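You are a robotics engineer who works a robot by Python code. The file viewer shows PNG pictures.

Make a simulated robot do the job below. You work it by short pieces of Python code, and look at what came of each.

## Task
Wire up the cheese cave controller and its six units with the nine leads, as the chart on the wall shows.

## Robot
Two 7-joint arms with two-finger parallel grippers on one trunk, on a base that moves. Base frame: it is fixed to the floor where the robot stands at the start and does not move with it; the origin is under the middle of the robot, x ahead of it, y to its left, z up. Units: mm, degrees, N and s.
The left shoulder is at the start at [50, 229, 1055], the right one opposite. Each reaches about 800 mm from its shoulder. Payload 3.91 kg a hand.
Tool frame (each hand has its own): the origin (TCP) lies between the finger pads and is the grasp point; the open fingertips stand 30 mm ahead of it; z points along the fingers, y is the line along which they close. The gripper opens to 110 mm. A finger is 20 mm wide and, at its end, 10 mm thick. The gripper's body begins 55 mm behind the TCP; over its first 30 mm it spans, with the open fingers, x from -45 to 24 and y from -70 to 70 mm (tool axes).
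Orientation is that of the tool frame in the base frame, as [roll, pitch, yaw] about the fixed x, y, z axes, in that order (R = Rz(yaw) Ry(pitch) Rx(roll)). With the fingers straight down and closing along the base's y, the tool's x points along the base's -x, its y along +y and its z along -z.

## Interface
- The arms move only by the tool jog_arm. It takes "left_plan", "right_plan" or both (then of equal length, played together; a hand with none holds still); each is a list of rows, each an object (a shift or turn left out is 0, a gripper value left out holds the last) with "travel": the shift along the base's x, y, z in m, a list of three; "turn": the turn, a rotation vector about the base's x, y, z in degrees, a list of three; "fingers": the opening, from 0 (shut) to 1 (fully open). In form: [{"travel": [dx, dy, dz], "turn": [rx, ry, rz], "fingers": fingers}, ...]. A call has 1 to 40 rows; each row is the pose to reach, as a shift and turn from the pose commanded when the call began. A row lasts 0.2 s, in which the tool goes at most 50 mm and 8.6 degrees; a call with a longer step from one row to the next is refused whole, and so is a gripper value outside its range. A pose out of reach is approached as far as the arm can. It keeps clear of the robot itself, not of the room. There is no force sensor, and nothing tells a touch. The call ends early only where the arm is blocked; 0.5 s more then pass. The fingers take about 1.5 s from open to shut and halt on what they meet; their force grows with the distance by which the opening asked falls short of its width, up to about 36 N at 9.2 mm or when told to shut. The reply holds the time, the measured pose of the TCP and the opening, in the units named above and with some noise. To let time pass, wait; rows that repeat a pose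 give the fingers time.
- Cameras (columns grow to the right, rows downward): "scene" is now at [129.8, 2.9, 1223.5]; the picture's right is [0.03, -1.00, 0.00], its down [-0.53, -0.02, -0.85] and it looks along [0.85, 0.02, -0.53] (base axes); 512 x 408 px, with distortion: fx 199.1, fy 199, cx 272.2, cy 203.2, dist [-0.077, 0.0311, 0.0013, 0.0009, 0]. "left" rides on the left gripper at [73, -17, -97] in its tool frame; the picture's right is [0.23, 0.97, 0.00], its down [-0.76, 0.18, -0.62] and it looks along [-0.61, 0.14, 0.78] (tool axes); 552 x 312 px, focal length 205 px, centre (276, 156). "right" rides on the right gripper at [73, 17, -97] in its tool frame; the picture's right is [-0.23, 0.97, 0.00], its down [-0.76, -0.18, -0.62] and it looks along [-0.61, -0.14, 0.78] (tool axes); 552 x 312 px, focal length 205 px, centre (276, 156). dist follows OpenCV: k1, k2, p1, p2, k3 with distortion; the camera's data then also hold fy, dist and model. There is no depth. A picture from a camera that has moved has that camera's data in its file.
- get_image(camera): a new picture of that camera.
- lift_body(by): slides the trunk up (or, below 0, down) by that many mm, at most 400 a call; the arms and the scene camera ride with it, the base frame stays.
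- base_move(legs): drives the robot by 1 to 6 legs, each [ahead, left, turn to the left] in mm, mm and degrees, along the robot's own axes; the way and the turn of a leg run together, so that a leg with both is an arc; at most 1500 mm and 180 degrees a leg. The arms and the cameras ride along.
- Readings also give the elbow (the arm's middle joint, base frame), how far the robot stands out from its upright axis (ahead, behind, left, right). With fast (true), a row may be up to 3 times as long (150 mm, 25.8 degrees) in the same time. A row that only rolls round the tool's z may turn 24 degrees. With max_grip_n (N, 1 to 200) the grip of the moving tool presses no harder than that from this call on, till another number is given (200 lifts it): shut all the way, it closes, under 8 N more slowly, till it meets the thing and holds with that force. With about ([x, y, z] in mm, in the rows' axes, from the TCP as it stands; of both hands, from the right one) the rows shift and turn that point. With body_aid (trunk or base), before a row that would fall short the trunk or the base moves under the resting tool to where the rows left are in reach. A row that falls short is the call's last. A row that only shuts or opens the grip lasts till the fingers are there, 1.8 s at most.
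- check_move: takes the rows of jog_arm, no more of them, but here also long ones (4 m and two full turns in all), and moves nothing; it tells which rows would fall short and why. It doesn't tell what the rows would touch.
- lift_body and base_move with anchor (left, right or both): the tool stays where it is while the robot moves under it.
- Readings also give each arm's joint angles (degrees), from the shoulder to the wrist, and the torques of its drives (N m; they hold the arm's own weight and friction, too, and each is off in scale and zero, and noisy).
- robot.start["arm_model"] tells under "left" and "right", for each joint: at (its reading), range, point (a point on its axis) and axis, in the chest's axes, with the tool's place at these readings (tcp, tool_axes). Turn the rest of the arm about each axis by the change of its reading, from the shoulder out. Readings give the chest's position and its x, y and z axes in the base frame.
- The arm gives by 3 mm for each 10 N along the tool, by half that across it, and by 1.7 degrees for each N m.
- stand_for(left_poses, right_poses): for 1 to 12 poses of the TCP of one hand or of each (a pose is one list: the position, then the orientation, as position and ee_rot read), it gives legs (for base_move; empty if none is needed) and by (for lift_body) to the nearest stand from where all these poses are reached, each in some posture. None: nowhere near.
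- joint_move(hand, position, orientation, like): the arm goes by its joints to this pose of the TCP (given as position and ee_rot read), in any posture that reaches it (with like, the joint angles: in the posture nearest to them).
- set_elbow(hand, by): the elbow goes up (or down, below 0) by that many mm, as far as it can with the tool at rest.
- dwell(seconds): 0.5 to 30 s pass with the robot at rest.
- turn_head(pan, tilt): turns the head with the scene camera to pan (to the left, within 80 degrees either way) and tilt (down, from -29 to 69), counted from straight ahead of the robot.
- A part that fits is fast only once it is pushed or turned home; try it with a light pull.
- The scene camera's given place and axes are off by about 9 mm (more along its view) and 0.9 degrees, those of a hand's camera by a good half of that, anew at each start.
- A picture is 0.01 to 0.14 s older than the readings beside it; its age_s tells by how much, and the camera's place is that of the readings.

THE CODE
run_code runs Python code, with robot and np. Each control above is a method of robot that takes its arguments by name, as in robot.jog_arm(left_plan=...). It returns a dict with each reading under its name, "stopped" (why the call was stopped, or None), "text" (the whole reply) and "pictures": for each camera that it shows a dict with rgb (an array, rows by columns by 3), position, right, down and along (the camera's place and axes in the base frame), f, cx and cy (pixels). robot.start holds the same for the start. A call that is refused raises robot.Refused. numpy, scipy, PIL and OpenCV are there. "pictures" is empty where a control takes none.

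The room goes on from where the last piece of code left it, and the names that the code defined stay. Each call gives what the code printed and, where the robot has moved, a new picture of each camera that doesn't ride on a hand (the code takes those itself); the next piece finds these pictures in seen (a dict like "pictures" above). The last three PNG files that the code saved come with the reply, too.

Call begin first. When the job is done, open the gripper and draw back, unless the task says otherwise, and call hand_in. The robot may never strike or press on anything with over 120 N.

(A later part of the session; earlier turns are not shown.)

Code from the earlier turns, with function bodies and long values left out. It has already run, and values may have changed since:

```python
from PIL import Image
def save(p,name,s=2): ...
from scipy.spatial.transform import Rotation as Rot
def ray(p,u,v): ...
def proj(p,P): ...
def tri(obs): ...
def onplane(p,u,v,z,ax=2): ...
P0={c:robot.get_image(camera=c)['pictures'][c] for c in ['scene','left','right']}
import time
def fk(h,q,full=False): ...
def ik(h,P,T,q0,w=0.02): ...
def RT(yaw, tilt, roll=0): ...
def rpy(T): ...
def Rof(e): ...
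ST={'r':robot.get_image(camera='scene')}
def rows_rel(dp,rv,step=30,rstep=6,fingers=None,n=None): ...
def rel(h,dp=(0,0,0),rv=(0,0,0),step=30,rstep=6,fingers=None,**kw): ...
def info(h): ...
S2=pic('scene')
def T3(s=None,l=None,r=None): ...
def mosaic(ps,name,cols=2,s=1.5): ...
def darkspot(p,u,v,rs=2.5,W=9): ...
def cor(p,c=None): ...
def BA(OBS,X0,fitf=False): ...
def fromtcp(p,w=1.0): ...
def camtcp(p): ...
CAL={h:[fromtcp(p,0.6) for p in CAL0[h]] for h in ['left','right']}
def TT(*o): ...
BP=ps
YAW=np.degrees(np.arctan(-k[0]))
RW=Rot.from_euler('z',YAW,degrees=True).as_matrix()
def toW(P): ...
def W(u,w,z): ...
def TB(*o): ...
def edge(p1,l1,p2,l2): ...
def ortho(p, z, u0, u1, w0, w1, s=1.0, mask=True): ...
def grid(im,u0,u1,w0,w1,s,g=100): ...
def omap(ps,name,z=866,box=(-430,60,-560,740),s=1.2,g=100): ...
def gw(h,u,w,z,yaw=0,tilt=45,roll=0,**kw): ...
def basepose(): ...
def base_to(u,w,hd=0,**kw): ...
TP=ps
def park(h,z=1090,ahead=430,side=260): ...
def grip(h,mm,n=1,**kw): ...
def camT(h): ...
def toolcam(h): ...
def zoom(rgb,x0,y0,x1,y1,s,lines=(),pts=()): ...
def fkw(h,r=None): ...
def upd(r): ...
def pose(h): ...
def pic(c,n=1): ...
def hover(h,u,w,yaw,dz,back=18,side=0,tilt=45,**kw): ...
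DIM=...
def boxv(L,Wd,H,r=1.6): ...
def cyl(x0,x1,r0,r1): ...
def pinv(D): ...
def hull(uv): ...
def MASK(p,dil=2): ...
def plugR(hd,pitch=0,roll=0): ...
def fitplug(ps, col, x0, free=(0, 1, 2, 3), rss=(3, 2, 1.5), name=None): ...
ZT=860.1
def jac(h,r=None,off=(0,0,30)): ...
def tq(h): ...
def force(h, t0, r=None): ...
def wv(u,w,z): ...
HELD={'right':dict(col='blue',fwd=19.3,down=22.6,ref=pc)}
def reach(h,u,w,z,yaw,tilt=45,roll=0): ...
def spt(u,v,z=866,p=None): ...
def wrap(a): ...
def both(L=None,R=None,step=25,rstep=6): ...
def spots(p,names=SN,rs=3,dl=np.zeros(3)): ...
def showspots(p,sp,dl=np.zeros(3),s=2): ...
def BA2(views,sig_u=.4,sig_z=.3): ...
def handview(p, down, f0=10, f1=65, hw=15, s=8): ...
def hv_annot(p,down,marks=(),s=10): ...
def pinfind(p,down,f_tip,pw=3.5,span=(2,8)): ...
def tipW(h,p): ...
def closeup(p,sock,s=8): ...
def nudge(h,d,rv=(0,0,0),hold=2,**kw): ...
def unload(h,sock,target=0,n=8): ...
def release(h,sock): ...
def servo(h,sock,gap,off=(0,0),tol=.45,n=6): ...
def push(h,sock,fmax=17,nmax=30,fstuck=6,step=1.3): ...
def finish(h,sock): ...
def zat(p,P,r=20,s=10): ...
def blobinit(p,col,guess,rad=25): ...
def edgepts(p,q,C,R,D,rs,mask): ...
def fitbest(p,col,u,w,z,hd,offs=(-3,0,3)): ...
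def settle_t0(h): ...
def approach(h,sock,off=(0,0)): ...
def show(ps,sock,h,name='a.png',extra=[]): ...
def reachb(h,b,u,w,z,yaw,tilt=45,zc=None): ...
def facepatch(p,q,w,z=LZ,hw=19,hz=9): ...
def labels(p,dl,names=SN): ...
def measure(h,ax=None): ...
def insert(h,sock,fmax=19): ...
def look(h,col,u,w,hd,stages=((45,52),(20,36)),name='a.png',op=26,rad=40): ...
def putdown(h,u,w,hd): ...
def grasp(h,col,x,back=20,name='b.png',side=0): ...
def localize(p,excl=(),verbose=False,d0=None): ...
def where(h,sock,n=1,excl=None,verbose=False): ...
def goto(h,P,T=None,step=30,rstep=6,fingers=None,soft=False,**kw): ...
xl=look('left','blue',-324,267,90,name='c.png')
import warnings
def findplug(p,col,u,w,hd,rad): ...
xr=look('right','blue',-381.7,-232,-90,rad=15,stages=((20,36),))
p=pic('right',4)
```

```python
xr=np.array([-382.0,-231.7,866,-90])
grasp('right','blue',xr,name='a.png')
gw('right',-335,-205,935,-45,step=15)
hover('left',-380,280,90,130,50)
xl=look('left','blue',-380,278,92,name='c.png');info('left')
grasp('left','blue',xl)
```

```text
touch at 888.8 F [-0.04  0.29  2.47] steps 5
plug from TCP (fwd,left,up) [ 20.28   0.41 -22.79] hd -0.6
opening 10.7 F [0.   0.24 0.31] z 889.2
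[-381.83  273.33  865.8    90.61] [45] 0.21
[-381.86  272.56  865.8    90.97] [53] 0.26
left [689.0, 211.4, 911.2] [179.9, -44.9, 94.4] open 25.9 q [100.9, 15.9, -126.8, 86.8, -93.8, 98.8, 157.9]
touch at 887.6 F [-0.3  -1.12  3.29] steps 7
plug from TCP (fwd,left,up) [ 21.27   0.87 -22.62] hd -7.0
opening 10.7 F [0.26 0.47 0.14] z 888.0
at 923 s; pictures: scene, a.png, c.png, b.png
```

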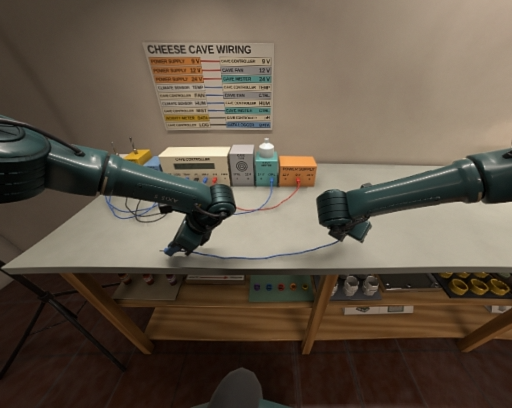

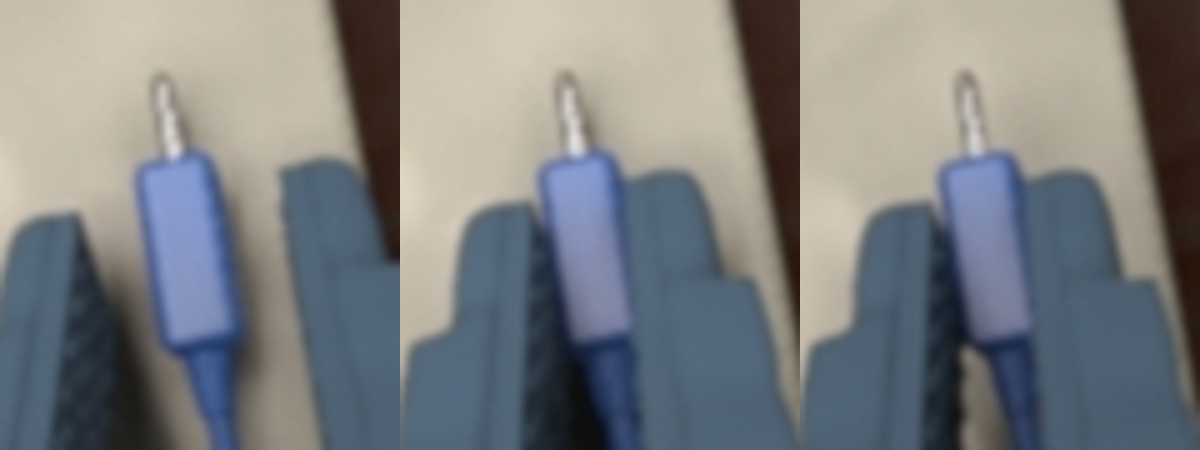

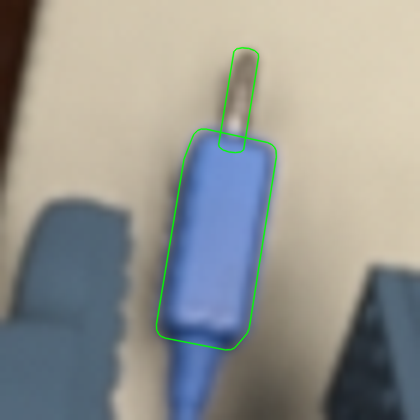

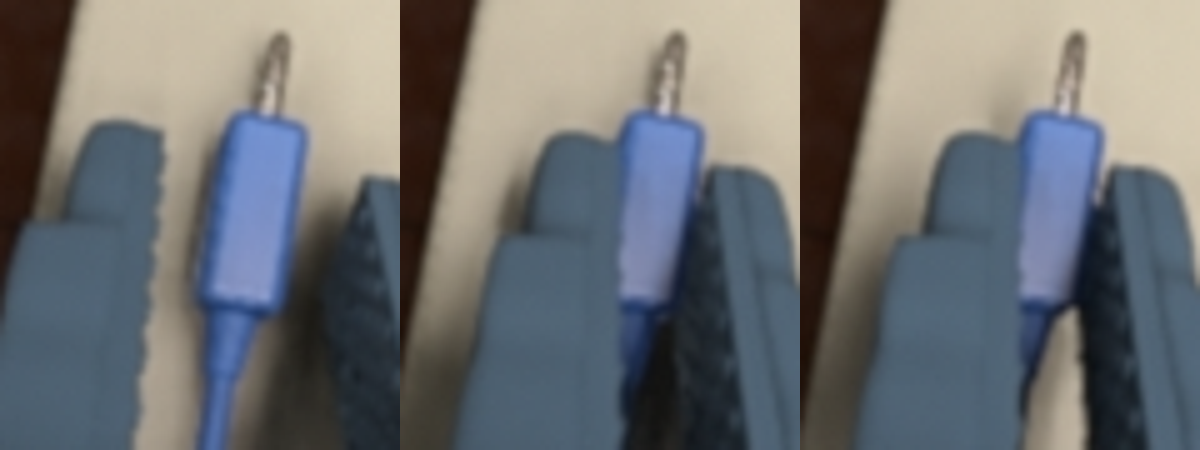

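```python
both((-340,200,1000,45),(-330,-160,1000,-15))
both((-350,160,1110),(-350,-120,1110))
base_to(-690,170)
both((-140,360,1030),(-140,144,1020))
both((-130,350,1000),(-97,143.9,950))
Image.fromarray(measure('right')).save('a.png')
assert abs(HELD['right']['tip'][1])<.9
ok=insert('right','fC',21)
if ok:
    gw('right',-80,130,1020);gw('right',-150,-50,1040)
    gw('left',-110,195,995);gw('left',-97,194.5,950)
    Image.fromarray(measure('left')).save('b.png')
```

```text
base [-688.36  174.58 1154.7     0.24]
right fwd 20.3 tip [ 47.94  -0.19 -23.59] width 3.75
servo fC err [-0.22 -0.79  0.47] moves 1
servo fC err [ 0.07  0.43 -0.13] moves 2
[[ -2.    0.4  -0.2   0.2  -0.1  -0.2]
 [ -1.    0.6  -0.4  -0.1  -0.1  -0.2]
 [ -0.1   0.6  -0.6  -0.   -0.1  -0. ]
 [  0.9   0.7  -0.7   0.   -0.   -0. ]
 [  1.9   0.4  -0.5  -0.2  -0.5   0.2]
 [  2.8   0.1  -0.   -1.8  -0.6   0.3]
 [  3.5   0.1  -0.2  -4.1  -0.8   0.6]
 [  4.3   0.1  -0.2  -1.4  -0.1  -2.9]
 [  4.7   0.2  -0.2  -4.5  -0.1  -0.8]
 [  6.8   0.1  -0.1  -3.4  -0.6  -0.9]
 [  7.5   0.   -0.2  -4.1   0.   -0.9]
 [  8.3   0.   -0.3  -6.2  -1.   -0.9]
 [  8.6   0.   -0.2  -6.9  -1.3  -1.3]
 [  9.4   0.1  -0.2 -10.   -2.    0.9]
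 [  9.9   0.1  -0.4 -11.7  -1.4   1.2]
 [ 10.1   0.   -0.4 -12.6  -1.4   1.6]
 [ 12.6  -0.   -0.5  -9.9  -0.7  -0.6]
 [ 14.1   0.1  -0.6 -10.    0.5   0.9]
 [ 14.2   0.   -0.3 -10.9  -0.6  -1.1]
 [ 14.1   0.1  -0.5 -14.1  -0.4   0. ]
 [ 14.2   0.1  -0.6 -16.2  -0.5   0.1]
 [ 14.2   0.1  -0.5 -18.4  -1.1   0.5]
 [ 14.2   0.1  -0.4 -20.6  -2.6   0.4]
 [ 14.3   0.1  -0.5 -26.6  -2.7   1.5]]
target 0 F [-0.3   0.75 -0.63] e [14.07 -0.02 -0.27]
target 2.5 F [ 2.28  0.42 -0.05] e [14.22 -0.07 -0.32]
target 0 F [ 0.13 -0.07  0.98] e [14.18 -0.01 -0.37]
fC seated
left fwd 21.3 tip [ 48.94   0.12 -23.89] width 3.625
at 968 s; pictures: scene, a.png, right.png, b.png
```

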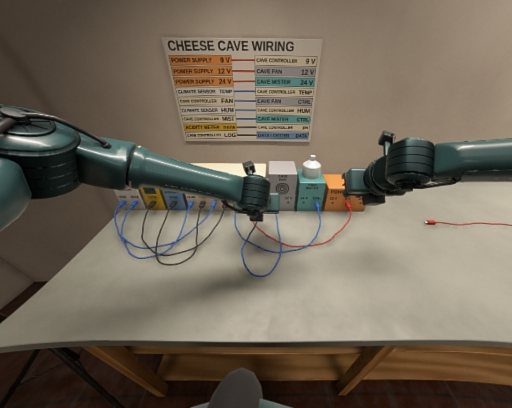

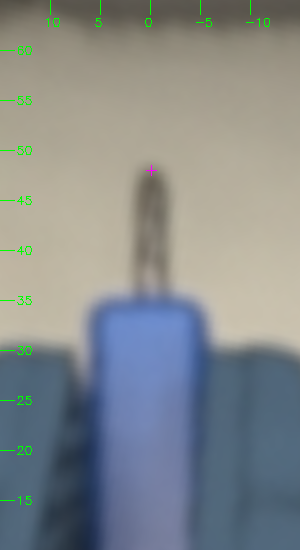

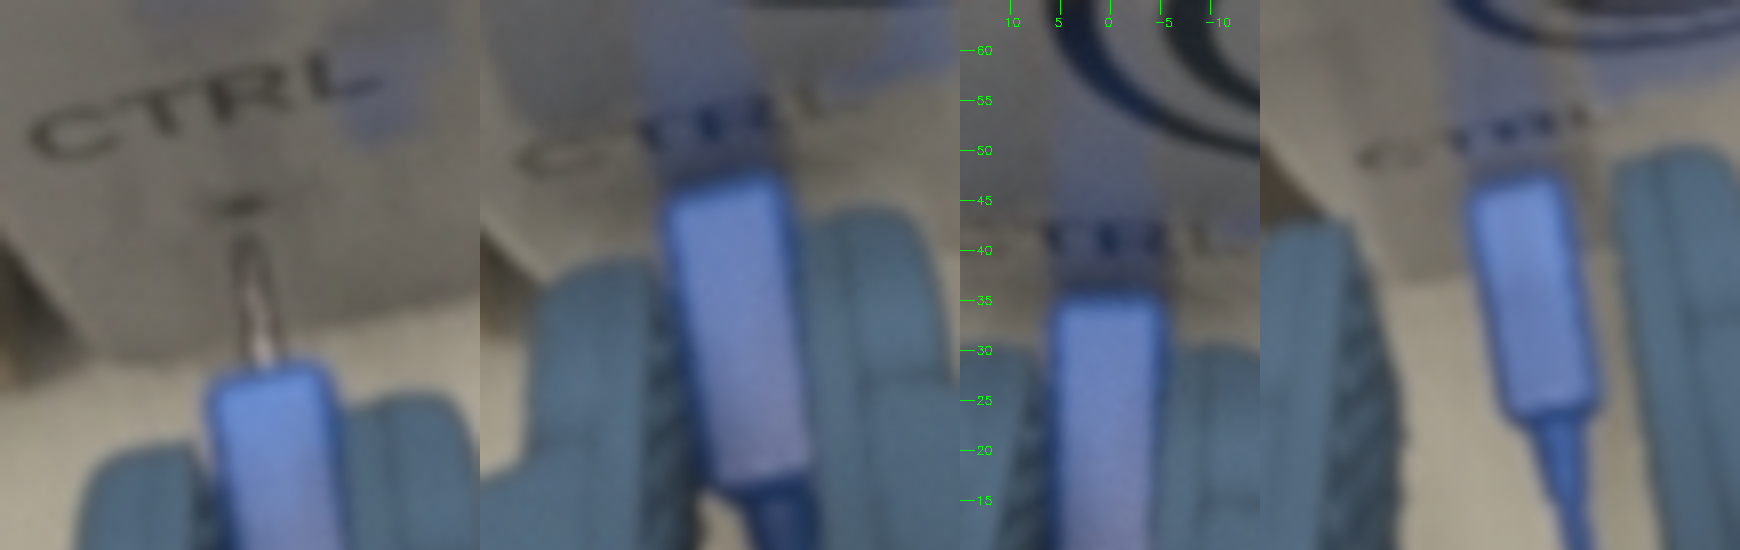

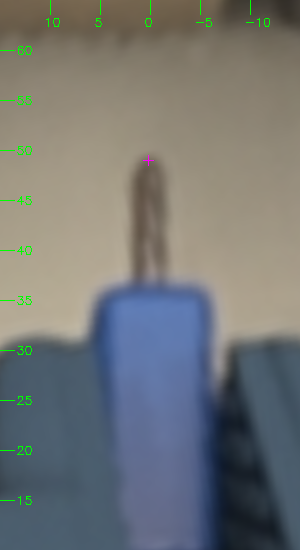

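```python
ok=insert('left','cF',21)
if ok: gw('left',-70,200,1010);both((-220,400,1080),(-220,-60,1080))
```

```text
servo cF err [0.83 0.59 0.41] moves 1
servo cF err [ 1.12 -0.2   0.25] moves 6
[[ -0.9   0.8   1.1   1.4  -0.   -0.2]
 [ -0.3   0.4   0.7   0.6  -0.   -0.4]
 [  0.8   0.4   0.5   0.6   0.2  -0.5]
 [  1.5   0.3   0.3  -1.1   0.3  -0. ]
 [  3.    0.   -0.7  -1.1   1.   -1.1]
 [  3.5   0.   -0.7  -2.4   1.    0. ]
 [  4.3   0.   -0.7  -3.9   1.2   0.4]
 [  6.2  -0.   -0.6  -5.2   1.8   1.4]
 [  7.   -0.   -0.6  -4.3   1.5   0.8]
 [  7.7   0.   -0.6  -6.5   1.6   0.2]
 [  8.2   0.   -0.6  -7.    0.2   0.8]
 [  8.9   0.   -0.6 -10.3   2.4   2.1]
 [  9.5   0.   -0.6 -12.1   1.7   1.4]
 [  9.5   0.   -0.6 -13.2   1.5   1.9]
 [ 10.1   0.   -0.6 -14.8   1.8   2.3]
 [ 12.6   0.   -0.6 -13.5   1.2   1.2]
 [ 13.5  -0.   -0.6 -12.8   0.9   0.3]
 [ 14.1   0.   -0.7 -12.3   0.8   0.4]
 [ 14.2   0.1  -0.7 -17.2   2.1   2.1]
 [ 14.2   0.   -0.7 -18.7   1.    1.9]
 [ 14.2   0.   -0.7 -22.5   1.6   3.7]]
target 0 F [ 0.4  -0.8  -0.71] e [14.19  0.05 -0.56]
target 2.5 F [ 3.16 -0.54 -0.61] e [14.16  0.12 -0.63]
target 0 F [ 0.46  0.   -0.03] e [14.25  0.09 -0.58]
cF seated
left off by [-2.59 -3.22 -0.24] ["left joints allow a turn about the tool's z of: [260.0, -100.0]", "right joints allow a turn about the tool's z of: [100.0, -250.0]"]
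at 1003 s; pictures: scene, left.png
```

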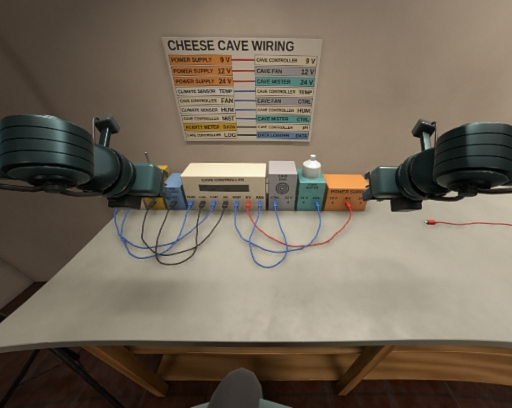

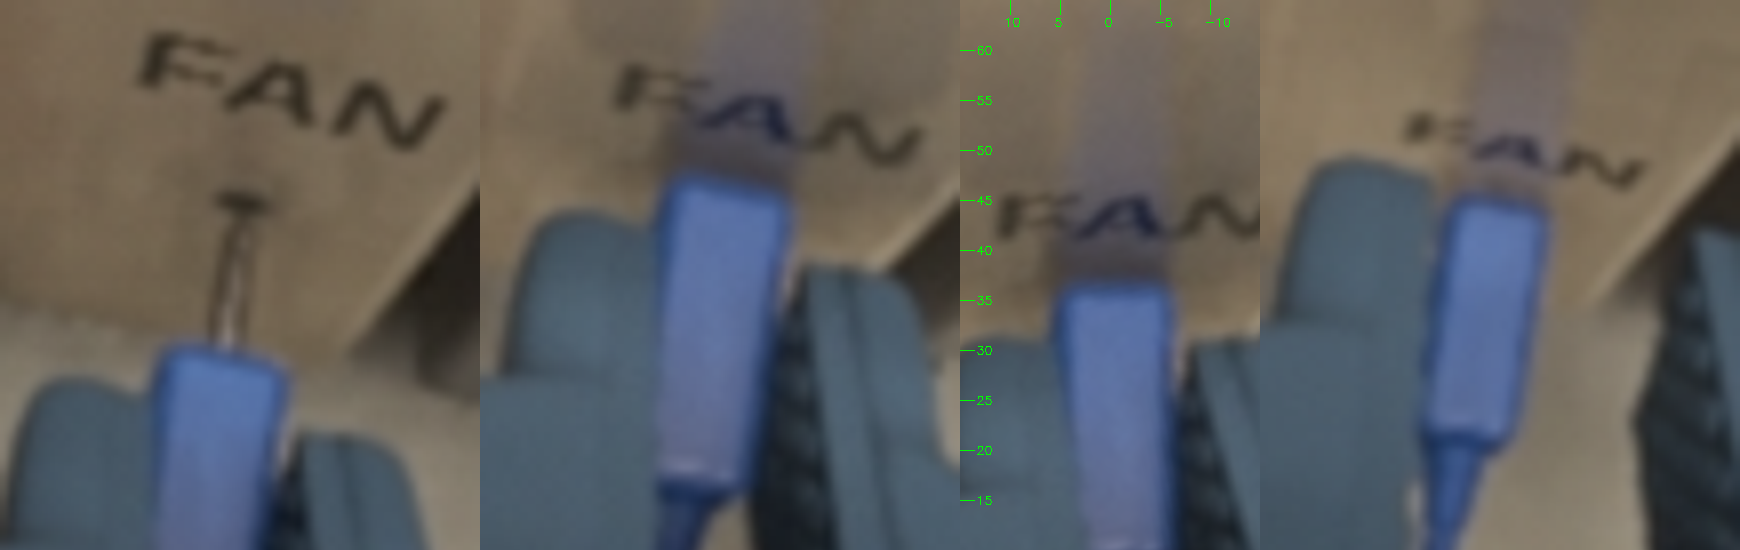

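```python
base_to(-695,-645);base_to(-650,-645)
gw('right',-160,-860,1040,-100)
xr=look('right','red',-100,-900,-100);info('right')
grasp('right','red',xr,name='a.png')
gw('right',-110,-870,935,-45,step=15)
gw('left',-140,-440,1040,88)
xl=look('left','red',-63,-392,88,name='c.png');info('left')
grasp('left','red',xl)
```

```text
base [-696.27 -638.97 1154.4    -0.2 ]
base [-648.42 -646.03 1154.3     0.01]
[-100.58 -901.85  866.3  -100.42] [45] 0.14
[-100.49 -901.45  866.3  -100.03] [55] 0.13
right [1043.6, -869.7, 911.1] [-179.7, -45.0, -96.7] open 25.9 q [96.2, 6.3, -130.2, 56.0, -87.5, 98.7, 145.0]
touch at 887.7 F [0.09 0.64 3.14] steps 6
plug from TCP (fwd,left,up) [ 20.43   0.25 -22.38] hd -0.2
opening 11.7 F [0.23 0.5  0.51] z 888.2
[ -63.17 -400.92  866.3    87.37] [44] 0.11
[ -62.9 -399.8  866.3   87.4] [55] 0.12
left [1046.5, -439.0, 913.1] [179.7, -44.9, 91.0] open 25.9 q [94.4, 5.7, -126.1, 54.5, -97.5, 95.4, 134.9]
touch at 887.1 F [-0.68  1.18  1.8 ] steps 7
plug from TCP (fwd,left,up) [ 20.3   -1.09 -22.4 ] hd 0.3
opening 11.7 F [ 0.06  0.35 -0.43] z 887.7
at 1042 s; pictures: scene, a.png, c.png, b.png
```

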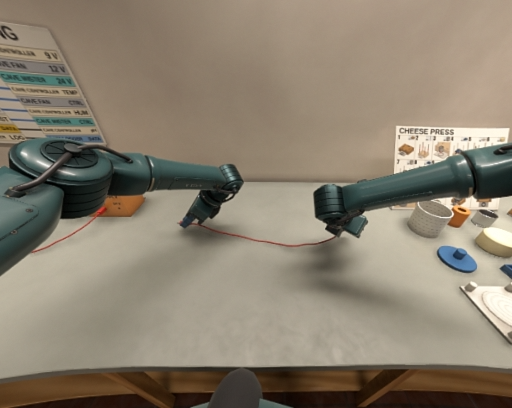

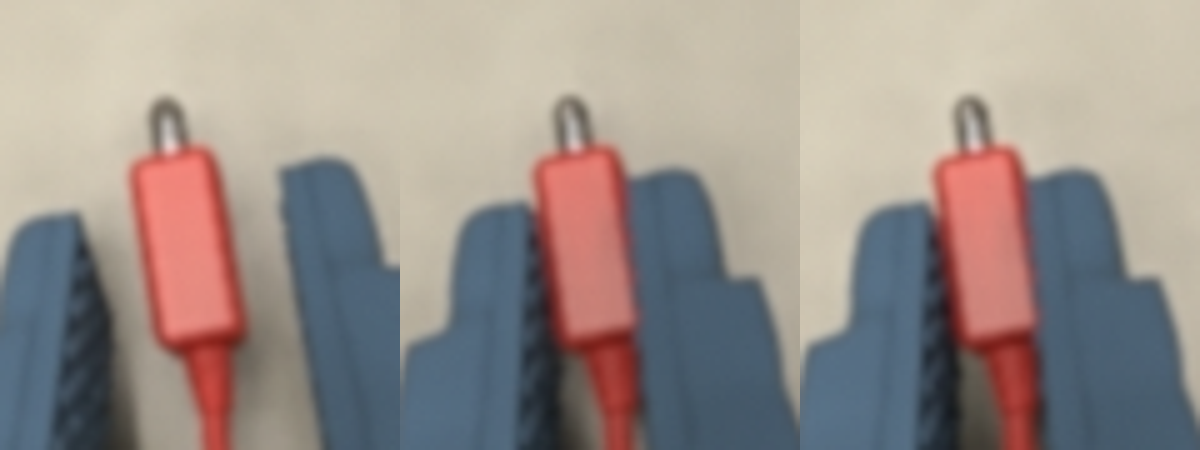

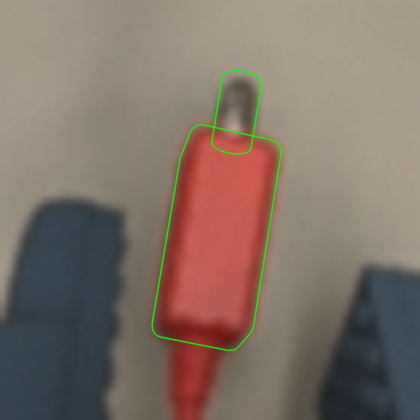

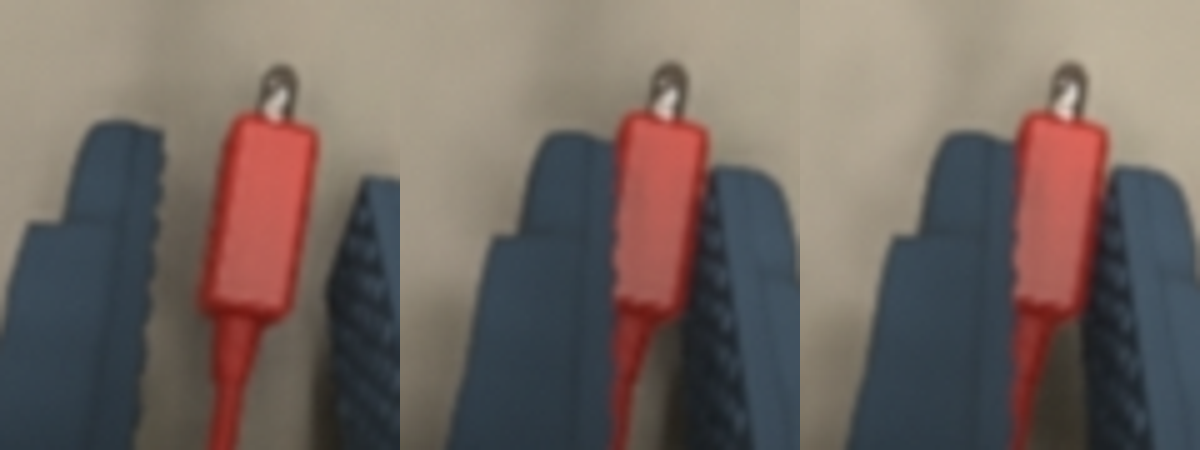

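```python
both((-120,-460,1000,45),(-130,-830,1000,-15))
both((-190,-505,1120),(-190,-785,1120))
base_to(-695,-630);base_to(-695,30)
both((-140,180,1030),(-140,-56,1020))
both((-130,160,1000),(-93,-56,950))
Image.fromarray(measure('right')).save('a.png')
assert abs(HELD['right']['tip'][1])<.9
ok=insert('right','p12',20)
if ok:
    gw('right',-80,-70,1020);gw('right',-150,-200,1040)
    gw('left',-110,98,995);gw('left',-93,98,950)
    Image.fromarray(measure('left')).save('b.png')
```

```text
base [-697.2  -631.6  1155.      0.01]
base [-689.97   33.19 1155.5    -0.53]
right fwd 20.4 tip [ 43.94  -0.12 -23.21] width 5.375
servo p12 err [ 0.47  0.46 -0.64] moves 2
servo p12 err [-0.7   0.08 -0.3 ] moves 1
[[ -2.7  -0.1   0.8   0.4  -0.1  -0.3]
 [ -0.4   0.4   1.2  -0.2  -0.2   0.4]
 [  0.2   0.3   0.2  -1.8  -0.6  -0.7]
 [  1.    0.3   0.2  -4.   -0.7  -1.3]
 [  2.2   0.1  -0.   -3.4  -0.5  -1.3]
 [  3.    0.3   0.   -5.7  -0.   -0.6]
 [  3.9   0.3   0.1  -6.8  -0.9  -0.7]
 [  4.2   0.2  -0.1  -8.5  -0.6  -0.2]
 [  4.8   0.2   0.  -10.   -0.6  -0.1]
 [  5.5   0.1  -0.1 -11.7  -1.   -0.3]
 [  5.6   0.2  -0.  -12.6  -1.3   0. ]
 [  8.2   0.2  -0.  -10.7  -0.9  -0.3]
 [  9.8   0.1  -0.1 -10.6  -0.8   0.8]
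 [  9.7   0.1  -0.1 -12.   -0.    1.4]
 [  9.7   0.3  -0.1 -15.8  -0.5   0.2]
 [  9.8   0.2  -0.1 -16.1  -1.3   0.2]
 [  9.7   0.2  -0.1 -19.9  -2.    0.2]
 [  9.8   0.2  -0.1 -22.1  -2.4   0.3]]
target 0 F [ 1.02  1.65 -0.17] e [ 9.78  0.17 -0.03]
target 2.5 F [1.11 1.37 0.3 ] e [ 9.77  0.02 -0.12]
target 0 F [-0.63 -0.9   0.12] e [ 9.78  0.09 -0.02]
p12 seated
left fwd 20.3 tip [ 44.06   0.12 -23.6 ] width 5.375
at 1091 s; pictures: scene, a.png, right.png, b.png
```

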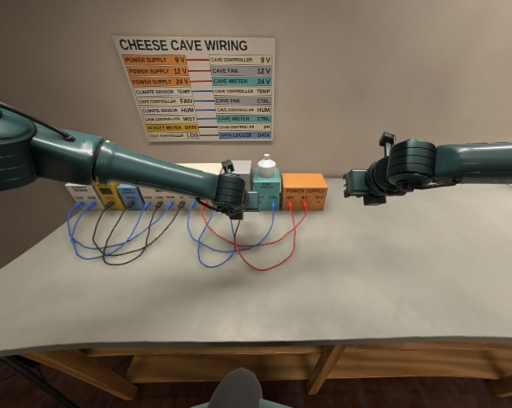

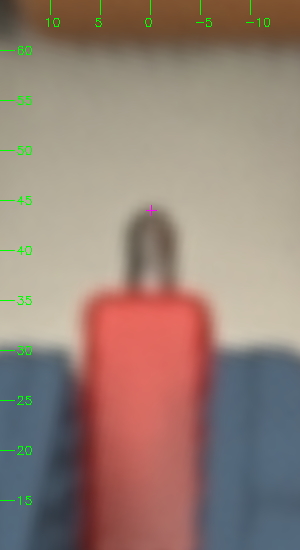

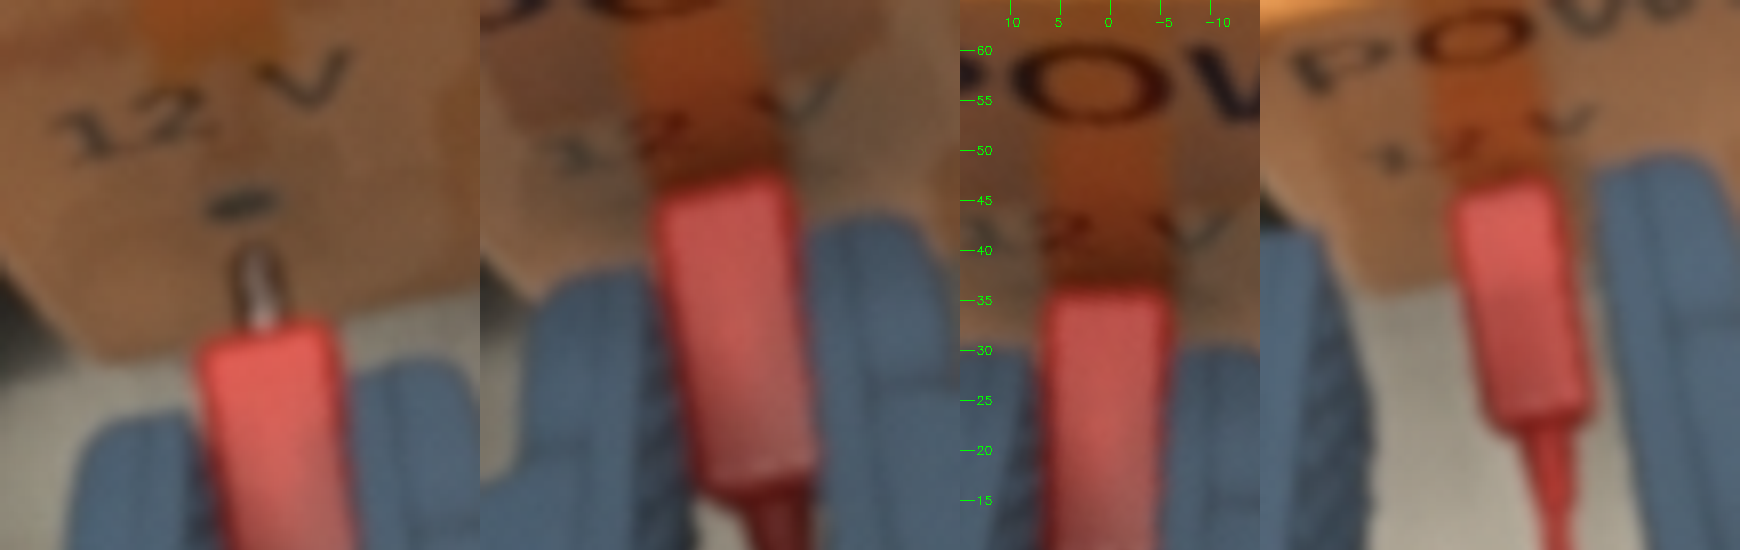

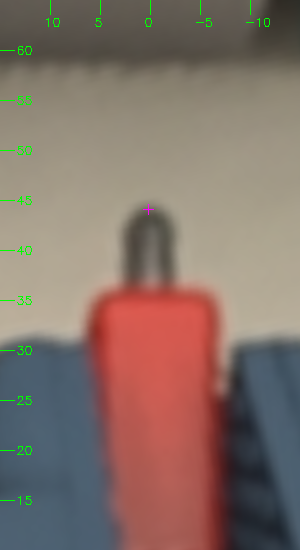

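```python
ok=insert('left','f12',20)
if ok: gw('left',-70,100,1010);both((-240,270,1100),(-240,-210,1100))
print(ST['r']['trunk travel left (down, up)'])
```

```text
servo f12 err [-0.13  0.03 -0.59] moves 2
servo f12 err [-0.63 -0.3   0.26] moves 1
[[ -2.4  -0.2   0.4   1.1   0.3  -0.3]
 [ -0.6  -0.2   0.5   0.8   0.3  -0.2]
 [  0.4  -0.3   0.2   1.4   0.1  -1.1]
 [  0.9   0.   -0.5  -0.8  -1.   -1.6]
 [  2.    0.   -0.5  -3.5  -0.3  -1.5]
 [  2.7   0.   -0.4  -3.8   0.1  -1.4]
 [  3.2   0.1  -0.5  -5.6   0.7   0.4]
 [  4.1   0.   -0.5  -7.7   0.7   1.2]
 [  4.9   0.1  -0.5 -11.2  -0.9   1.4]
 [  5.2   0.   -0.5 -12.2   0.5   0.5]
 [  5.7   0.1  -0.5 -13.9  -0.3   2.1]
 [  5.8   0.1  -0.5 -15.5   1.4   2. ]
 [  9.1   0.1  -0.6 -12.9   1.8   1.2]
 [  9.9   0.1  -0.6 -13.2  -0.    1. ]
 [ 10.    0.   -0.6 -15.3   0.    1.4]
 [  9.9   0.1  -0.6 -18.2   0.5   2. ]
 [  9.9   0.   -0.6 -22.5   1.8   2. ]]
target 0 F [0.18 0.19 0.54] e [ 9.98 -0.02 -0.48]
target 2.5 F [1.36 0.06 0.69] e [ 9.98  0.08 -0.54]
target 0 F [0.13 0.29 0.54] e [ 9.96  0.04 -0.51]
f12 seated
[-375.0, 128.0]
at 1120 s; pictures: scene, left.png
```

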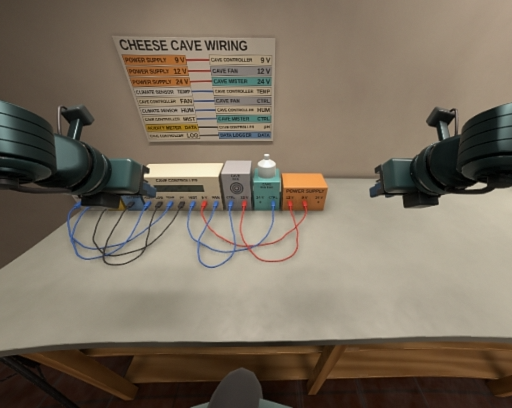

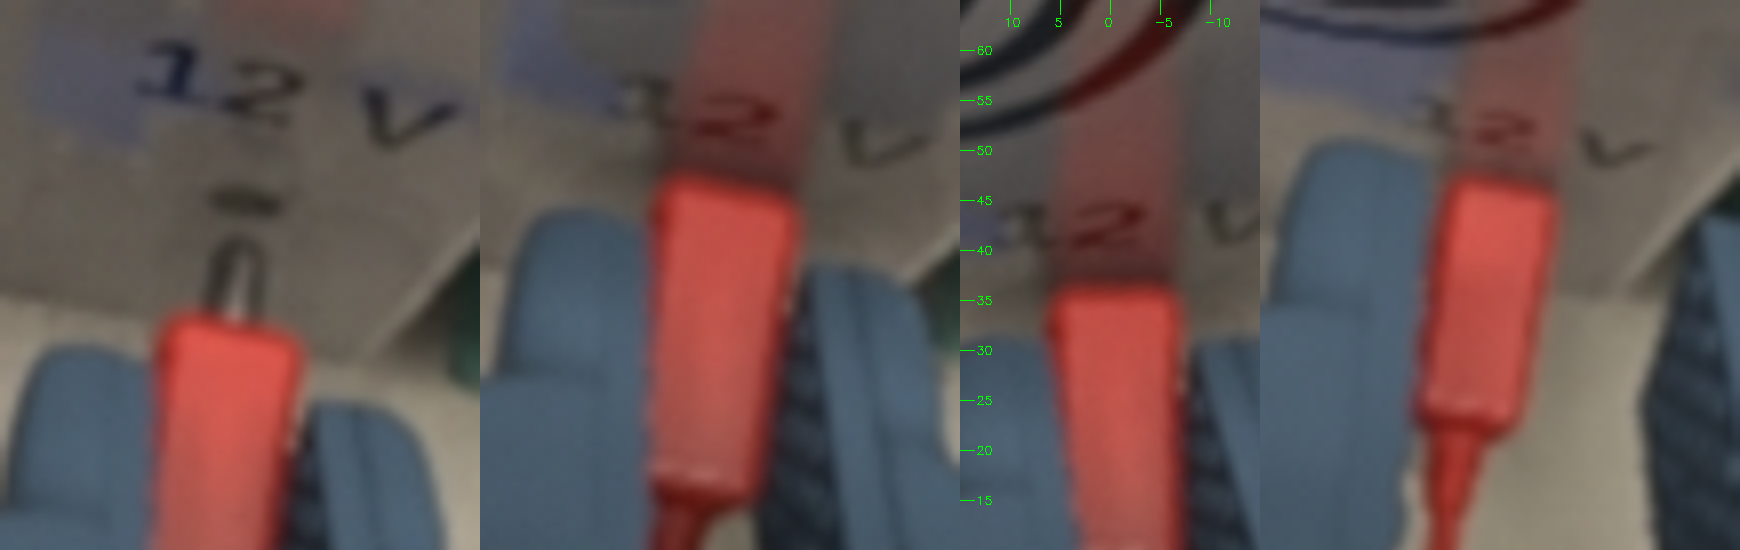

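```python
def edges(obs):
    A=[];b=[]
    for p,u,v in obs:
        o,d=ray(cor(p),u,v);o=toW(o)[[0,2]];d=(d@RW)[[0,2]];n=np.array([-d[1],d[0]]);n/=np.linalg.norm(n);A.append(n);b.append(n@o)
    x=np.linalg.lstsq(np.array(A),np.array(b),rcond=None)[0];return x,(np.array(A)@x-b).round(1)
print('mid',edges([(S2,800/3,928/3),(P0['scene'],700/3,795/3),(BP[1],155,55)]))
print('low',edges([(S2,800/3,1033/3),(P0['scene'],700/3,925/3),(BP[1],455/2,130),(BP[0],225,85)]))
print('table top edge',edges([(S2,800/3,825/3),(P0['scene'],700/3,616/3),(BP[2],120,77.5)]))
q=cor(CAL['right'][2])
for u,v in [(503,217),(400,238),(300,271),(160,297)]: print(toW(onplane(q,u/2,v/2,865)))
print('back edge',[toW(onplane(q,u/2,v/2,860)) for u,v in [(107,271),(600,163),(1100,48)]])
print('chart corner',toW(tri([(q,523/2,58/2),(cor(S2),926/3,393/3),(cor(CAL['right'][3]),620/3,0)][:2])[0]),toW(tri([(q,68/2,181/2),(cor(S2),603/3,392/3),(cor(CAL['right'][3]),129/3,158/3)])[0]))
for h in('left','right'):
  for yaw,tilt in [(-90,0),(90,0),(-90,30),(0,15),(180,-15)]:
    P=list(W(195,110,890))+list(rpy(RT(YAW+yaw,tilt)))
    r=robot.stand_for(**{h+'_poses':[[float(x) for x in P]]});print(h,yaw,tilt,r['text'].replace('\n',' | '))
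print(basepose())
```

```text
mid (array([-281.1 ,  429.08]), array([ 5.6,  2.1, -7.7]))
low (array([-322.98,  109.36]), array([-5.7, -0.1,  5.4,  0.4]))
table top edge (array([-403.97,  852.97]), array([ 0.6, -0.4, -0.3]))
[195.84  74.59 865.  ]
[197.31 215.84 865.  ]
[179.83 362.9  865.  ]
[185.1  589.76 865.  ]
back edge [array([251.15, 705.57, 860.  ]), array([245.8 , -56.76, 860.  ]), array([ 248.71, -601.63,  860.  ])]
chart corner [ 249.16    1.01 1031.05] [ 253.35  513.5  1028.74]
left -90 0 legs: None | by: None
left 90 0 legs: None | by: None
left -90 30 legs: None | by: None
left 0 15 legs: None | by: None
left 180 -15 legs: None | by: None
right -90 0 legs: None | by: None
right 90 0 legs: None | by: None
right -90 30 legs: None | by: None
right 0 15 legs: None | by: None
right 180 -15 legs: None | by: None
[-690.46   33.32 1155.1    -0.53]
at 1120 s; pictures: scene
```

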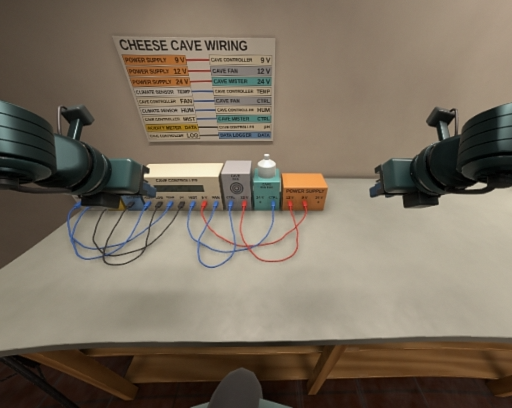

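```python
def sf(h,u,w,z,yaw,tilt,roll=0):
    P=list(W(u,w,z))+list(rpy(RT(YAW+yaw,tilt,roll)))
    r=robot.stand_for(**{h+'_poses':[[float(x) for x in P]]});b=basepose()[[0,1,3]]
    if r['legs'] is None: return None
    for a,l,t in r['legs']:
        th=np.radians(t);k=1 if abs(th)<1e-6 else np.sin(th/2)/(th/2);an=np.radians(b[2])+th/2
        b=b+[k*(a*np.cos(an)-l*np.sin(an)),k*(a*np.sin(an)+l*np.cos(an)),t]
    return b.round(0),r['legs'],r['by']
for u in [0,40,80,120,160,195]:
    for h,w in (('right',100),('left',400)):
        t=time.time();print(h,u,w,sf(h,u,w,890,0,10),round(time.time()-t,1))
```

```text
right 0 100 (array([-690.,   33.,   59.]), [[0.0, 0.0, 60.0]], 0.0) 0.7
left 0 400 (array([-689.,  183.,  -31.]), [[0.0, 150.0, 0.0], [0.0, 0.0, -30.0]], -100.0) 0.7
right 40 100 (array([-690.,  108.,   59.]), [[0.0, 75.0, 0.0], [0.0, 0.0, 60.0]], 0.0) 0.6
left 40 400 (array([-688.,  258.,  -61.]), [[0.0, 225.0, 0.0], [0.0, 0.0, -60.0]], 0.0) 0.5
right 80 100 (array([-690.,  108.,   59.]), [[0.0, 75.0, 0.0], [0.0, 0.0, 60.0]], -100.0) 0.5
left 80 400 (array([-688.,  258.,  -61.]), [[0.0, 225.0, 0.0], [0.0, 0.0, -60.0]], -100.0) 0.7
right 120 100 (array([-690.,  108.,   59.]), [[0.0, 75.0, 0.0], [0.0, 0.0, 60.0]], 0.0) 0.7
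left 120 400 (array([-688.,  258.,  -61.]), [[0.0, 225.0, 0.0], [0.0, 0.0, -60.0]], 0.0) 0.7
right 160 100 None 0.5
left 160 400 None 0.5
right 195 100 None 0.7
left 195 400 None 0.7
at 1120 s; pictures: scene
```

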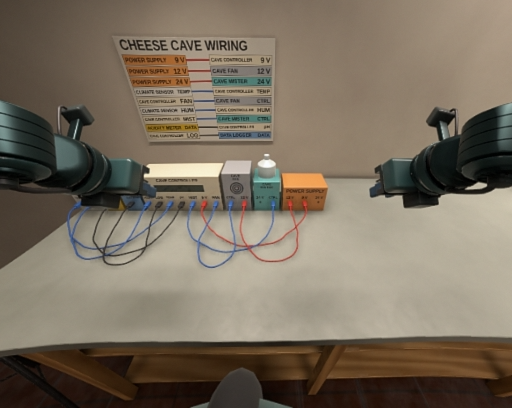

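```python
a,b=TP;c0=np.array([-837.5,209.1,0])
for n,pa,pb in [('hip plate rear',(113,437),(77,381)),('hip hub',(165,437),(130,381)),('pelvis cover side',(100,421),(70,371)),('pelvis cover front corner',(190,372),(140,340)),('thigh outer',(270,428),(240,378)),('knee outer',(490,398),(450,360))]:
    X,r=TB((a,*pa),(b,*pb));print(n,X-c0,r)
q=toolcam('left')
for n,uv in [('rail L',(50,232.5)),('rail R',(502.5,284)),('rail front L',(110,170)),('rail front R',(457,223.5)),('housing L',(60,246)),('housing R',(490,289))]:
    print(n,onplane(q,*uv,24,0))
print(tri([(cor(CAL['right'][1]),218,20.5),(cor(CAL['right'][2]),231.5,118)])[0]@np.eye(3),toW([1175.85,82.54,1006.74]),toW([1182.47,-12.85,977.13]),toW([1153.06,455.64,997.88]),toW([1189.09,-173.28,959.3]),toW([1132.98,26.74,1048.94]))
for bb in [(-690,110,60),(-650,110,60),(-630,110,60),(-630,150,55),(-630,150,70)]:
    C=Rot.from_euler('z',YAW+bb[2],degrees=True).as_matrix();cp=W(bb[0],bb[1],1150)
    for tilt,roll in [(15,12),(15,-12)]:
        T=RT(YAW-90,tilt,roll);tipP=W(196,75,862);P=tipP-T[:,2]*30
        q,e=ik('right',C.T@(P-cp),C.T@T,np.array([95,60,-100,40,-95,90,120]));pts=fk('right',q,True)[2]
        print(bb,tilt,roll,q.round(0),round(e,1),'wrist',toW(C@pts[5]+cp).round(0),'elbow',toW(C@pts[3]+cp).round(0))
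```

```text
hip plate rear [-125.99 -161.37  821.78] [1.3 1.3]
hip hub [-115.86 -165.65  781.15] [0.6 0.6]
pelvis cover side [-105.78 -152.24  842.87] [1.5 1.5]
pelvis cover front corner [  -5.3  -137.65  847.43] [1.9 1.9]
thigh outer [ -59.17 -174.82  699.64] [3.9 3.9]
knee outer [ 149.09 -189.1   478.18] [0.5 0.5]
rail L [ 24.   -53.98 -74.76]
rail R [ 24.    51.66 -74.88]
rail front L [ 24.   -53.7  -57.01]
rail front R [ 24.    51.99 -56.91]
housing L [ 24.   -50.57 -77.04]
housing R [ 24.    46.2  -76.47]
[1175.95   82.18 1006.23] [  99.03   76.39 1006.74] [ 99.57 -19.23 977.13] [100.04 450.18 997.88] [  95.96 -179.75  959.3 ] [  52.7    23.43 1048.94]
(-690, 110, 60) 15 12 [ 78.  55. -95.   8. -95.  71. 108.] 13.2 wrist [ 133.  128. 1069.] elbow [-162.   84. 1109.]
(-690, 110, 60) 15 -12 [ 80.  56. -96.   8. -91.  80. 100.] 71.3 wrist [ 136.  118. 1080.] elbow [-161.   79. 1115.]
(-650, 110, 60) 15 12 [  76.   68.  -87.   37. -104.   77.  123.] 0.0 wrist [ 152.  132. 1070.] elbow [-119.   11. 1120.]
(-650, 110, 60) 15 -12 [  80.   55. -100.    8.  -86.   86.  100.] 44.8 wrist [ 175.  123. 1079.] elbow [-121.   82. 1114.]
(-630, 110, 60) 15 12 [  74.   74.  -84.   49. -106.   79.  130.] 0.0 wrist [ 152.  132. 1070.] elbow [-103.  -19. 1123.]
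(-630, 110, 60) 15 -12 [  80.   55. -103.    8.  -82.   89.  100.] 31.6 wrist [ 194.  126. 1077.] elbow [-101.   83. 1113.]
(-630, 150, 55) 15 12 [  76.   70.  -87.   47. -106.   78.  127.] 0.0 wrist [ 152.  132. 1070.] elbow [-111.   -5. 1122.]
(-630, 150, 55) 15 -12 [  81.   52. -101.    8.  -86.   88.   99.] 34.5 wrist [ 190.  127. 1077.] elbow [-107.   94. 1113.]
(-630, 150, 70) 15 12 [ -6. 101. -37.  57. -75.  60. 126.] 0.0 wrist [ 152.  132. 1070.] elbow [-103.   34. 1197.]
(-630, 150, 70) 15 -12 [  73.   71. -104.    8.  -75.   89.   94.] 21.3 wrist [ 209.  131. 1074.] elbow [ -89.  125. 1112.]
at 1120 s; pictures: none, as the robot has not moved
```

```python
base_to(-710,200)
upd(robot.base_move(legs=[[0,0,60]]));print(basepose())
base_to(-650,200,60)
upd(robot.turn_head(pan=-55,tilt=30))
info('right');print(toW(pose('right')[0]),toW(ST['r']['right_elbow']))
```

```text
base [-710.33  199.43 1156.2    -0.07]
[-710.14  199.21 1156.2    60.52]
base [-649.86  200.08 1155.7    60.02]
right [836.1, 455.7, 1100.8] [-179.8, -45.0, 64.2] open 21.7 q [132.4, 64.6, -118.6, 133.2, -113.0, 68.3, 72.9]
[-216.37  471.25 1101.66] [-134.     95.12 1247.6 ]
at 1128 s; pictures: scene
```

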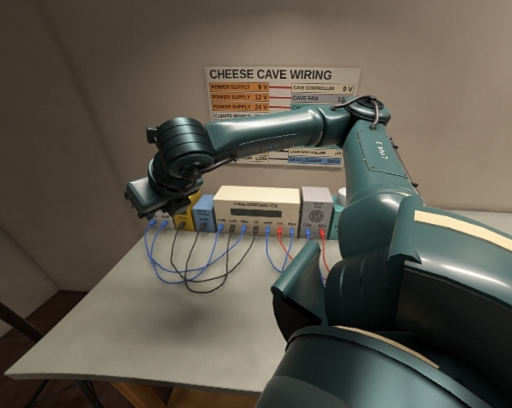

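```python
def chk(h,u,w,z,yaw,tilt,roll=0):
    p,t=pose(h);rv=Rot.from_matrix(RT(YAW+yaw,tilt,roll)@t.T).as_rotvec(degrees=True)
    r=robot.check_move(**{h+'_plan':rows_rel(W(u,w,z)-p,rv)});print(r['text'])
grip('right',26)
chk('right',-40,220,1160,0,40)
gw('right',-40,220,1160,0,40);info('right')
chk('right',60,140,1140,-90,15,10)
```

```text
every row is in reach
right [1028.4, 214.9, 1158.1] [-179.9, -40.1, 3.8] open 25.8 q [131.6, 97.2, -96.6, 125.7, -117.3, 115.1, 71.6]
every row is in reach
at 1132 s; pictures: scene
```

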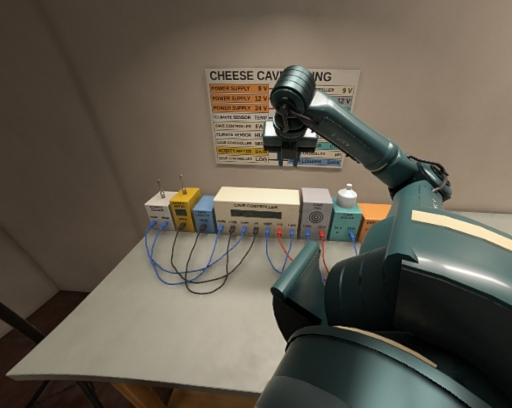

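```python
gw('right',60,140,1140,-90,15,10,step=20);info('right');pa=pic('right',2)
gw('right',160,140,1080,-90,15,10,step=20);info('right');pb=pic('right',2)
gw('right',160,0,1110,-90,30,10,step=20,soft=True);info('right');pc=pic('right',2)
save(pa,'a.png');save(pb,'b.png');save(pc,'c.png');GP=[pa,pb,pc]
```

```text
right [1132.5, 144.4, 1142.2] [-170.0, -14.7, -89.2] open 25.8 q [15.3, 107.8, -5.7, 81.9, -91.8, 107.1, 137.4]
right [1233.0, 151.7, 1079.4] [-169.8, -14.7, -88.7] open 25.8 q [-29.6, 113.7, 11.7, 51.5, -79.6, 87.0, 121.4]
right [1239.2, 10.3, 1107.9] [-168.3, -29.2, -92.3] open 25.8 q [-4.5, 108.8, -8.8, 51.1, -98.4, 93.3, 112.1]
at 1139 s; pictures: scene, a.png, b.png, c.png
```

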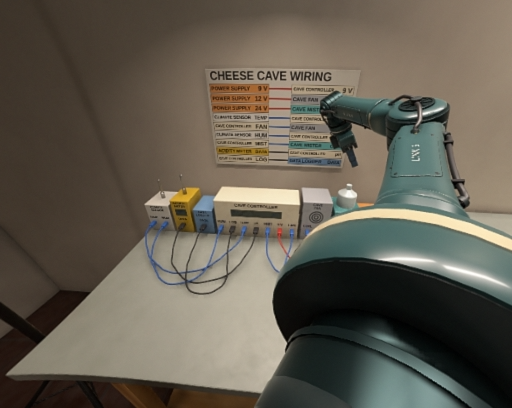

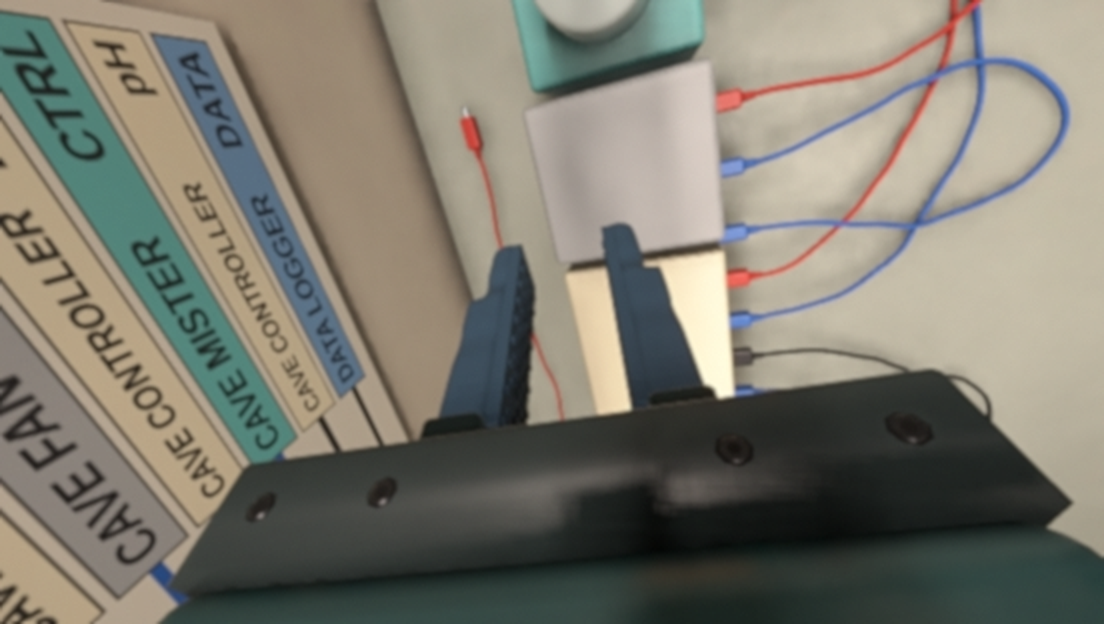

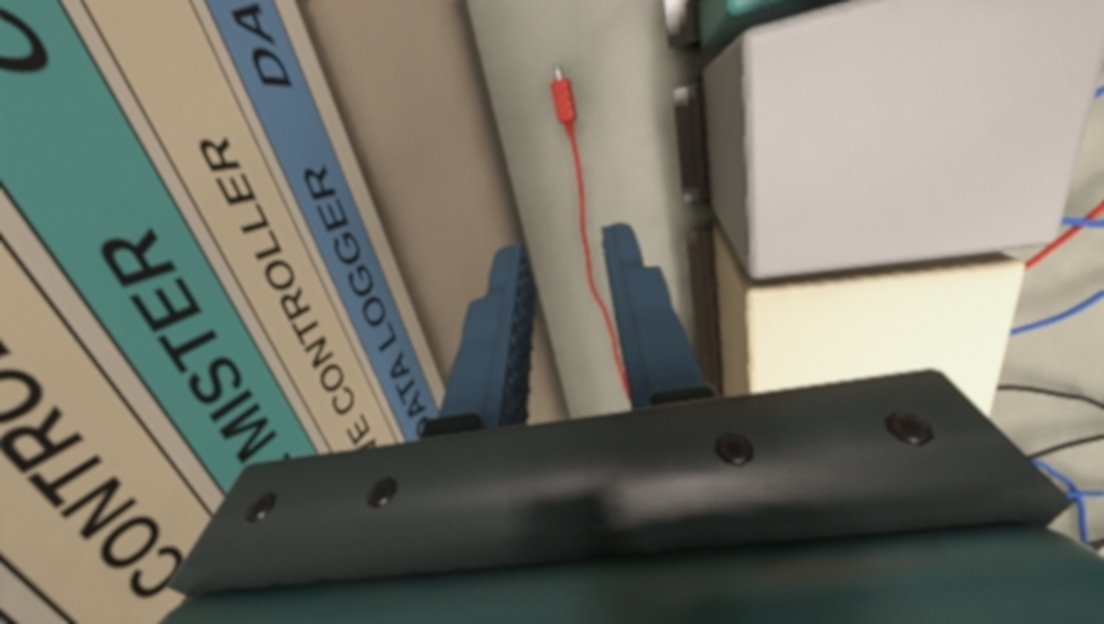

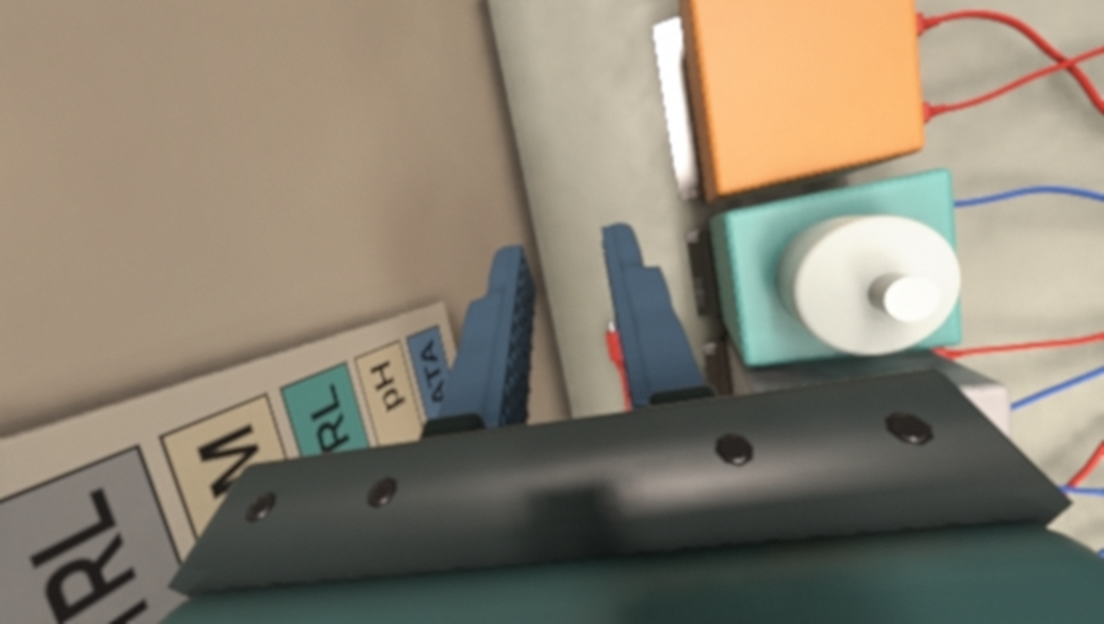

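```python
pa,pb,pc=GP
print('chart corner',TB((pa,212,24),(pc,443,302)))
print('fan rear corner',TB((pa,526,111),(pb,744,30)),TB((pa,560,262),(pb,750,277)))
print('table back',toW(onplane(cor(pb),500/2,140/2,860)),toW(onplane(cor(pc),520/2,160/2,860)))
print('flange',toW(onplane(cor(pc),654/2,24/2,862)),toW(onplane(cor(pc),680/2,195/2,862)))
print(toW(onplane(cor(pb),563/2,101/2,866)),toW(onplane(cor(pa),470/2,133/2,866)))
u,w,_=toW(onplane(cor(pb),563/2,101/2,866))
xh,n,e=fitplug([pb],'red',[u,w,866.3,-90],free=(0,1,3),name='a.png');print(xh,n,e)
def clear(u,w,z,yaw,tilt,roll):
    T=RW.T@RT(YAW+yaw,tilt,roll);P=np.array([u,w,z])
    parts=dict(rail=[(x,y,zz) for x in(-45,24) for y in(-56,56) for zz in(-55,-85)],housing=[(x,y,zz) for x in(-60,30) for y in(-54,54) for zz in(-85,-120)],cam=[(x,y,zz) for x in(50,100) for y in(-12,42) for zz in(-85,-135)],wrist=[(x,y,zz) for x in(-48,48) for y in(-48,48) for zz in(-120,-240)])
    for k,v in parts.items():
        V=np.array(v)@T.T+P;print(' ',k,'u %.0f..%.0f'%(V[:,0].min(),V[:,0].max()),'w %.0f..%.0f'%(V[:,1].min(),V[:,1].max()),'z %.0f..%.0f'%(V[:,2].min(),V[:,2].max()))
T=RW.T@RT(YAW-90,15,9);P=np.array([xh[0],xh[1]+2,866])-T[:,2]*25;print(P);clear(*P,-90,15,9)
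```

```text
chart corner (array([ 250.39,   -3.86, 1031.99]), array([0.6, 0.6]))
fan rear corner (array([  98.84,   75.1 , 1001.71]), array([0.2, 0.2])) (array([  99.5 ,  166.41, 1003.41]), array([1.8, 1.8]))
table back [250.66  88.18 860.  ] [ 250.26 -105.03  860.  ]
flange [ 120.16 -173.97  862.  ] [120.35 -43.17 862.  ]
[194.91  73.52 866.  ] [194.83  71.08 866.  ]
[194.02  74.15 866.3  -88.95   0.     0.    27.2   12.6   11.6 ] [31] 0.06478368171332625
[190.24  82.62 889.85]
  rail u 121..239 w 74..148 z 922..986
  housing u 118..233 w 76..172 z 947..1020
  cam u 124..187 w 8..69 z 977..1046
  wrist u 105..221 w 67..191 z 985..1139
at 1139 s; pictures: a.png
```

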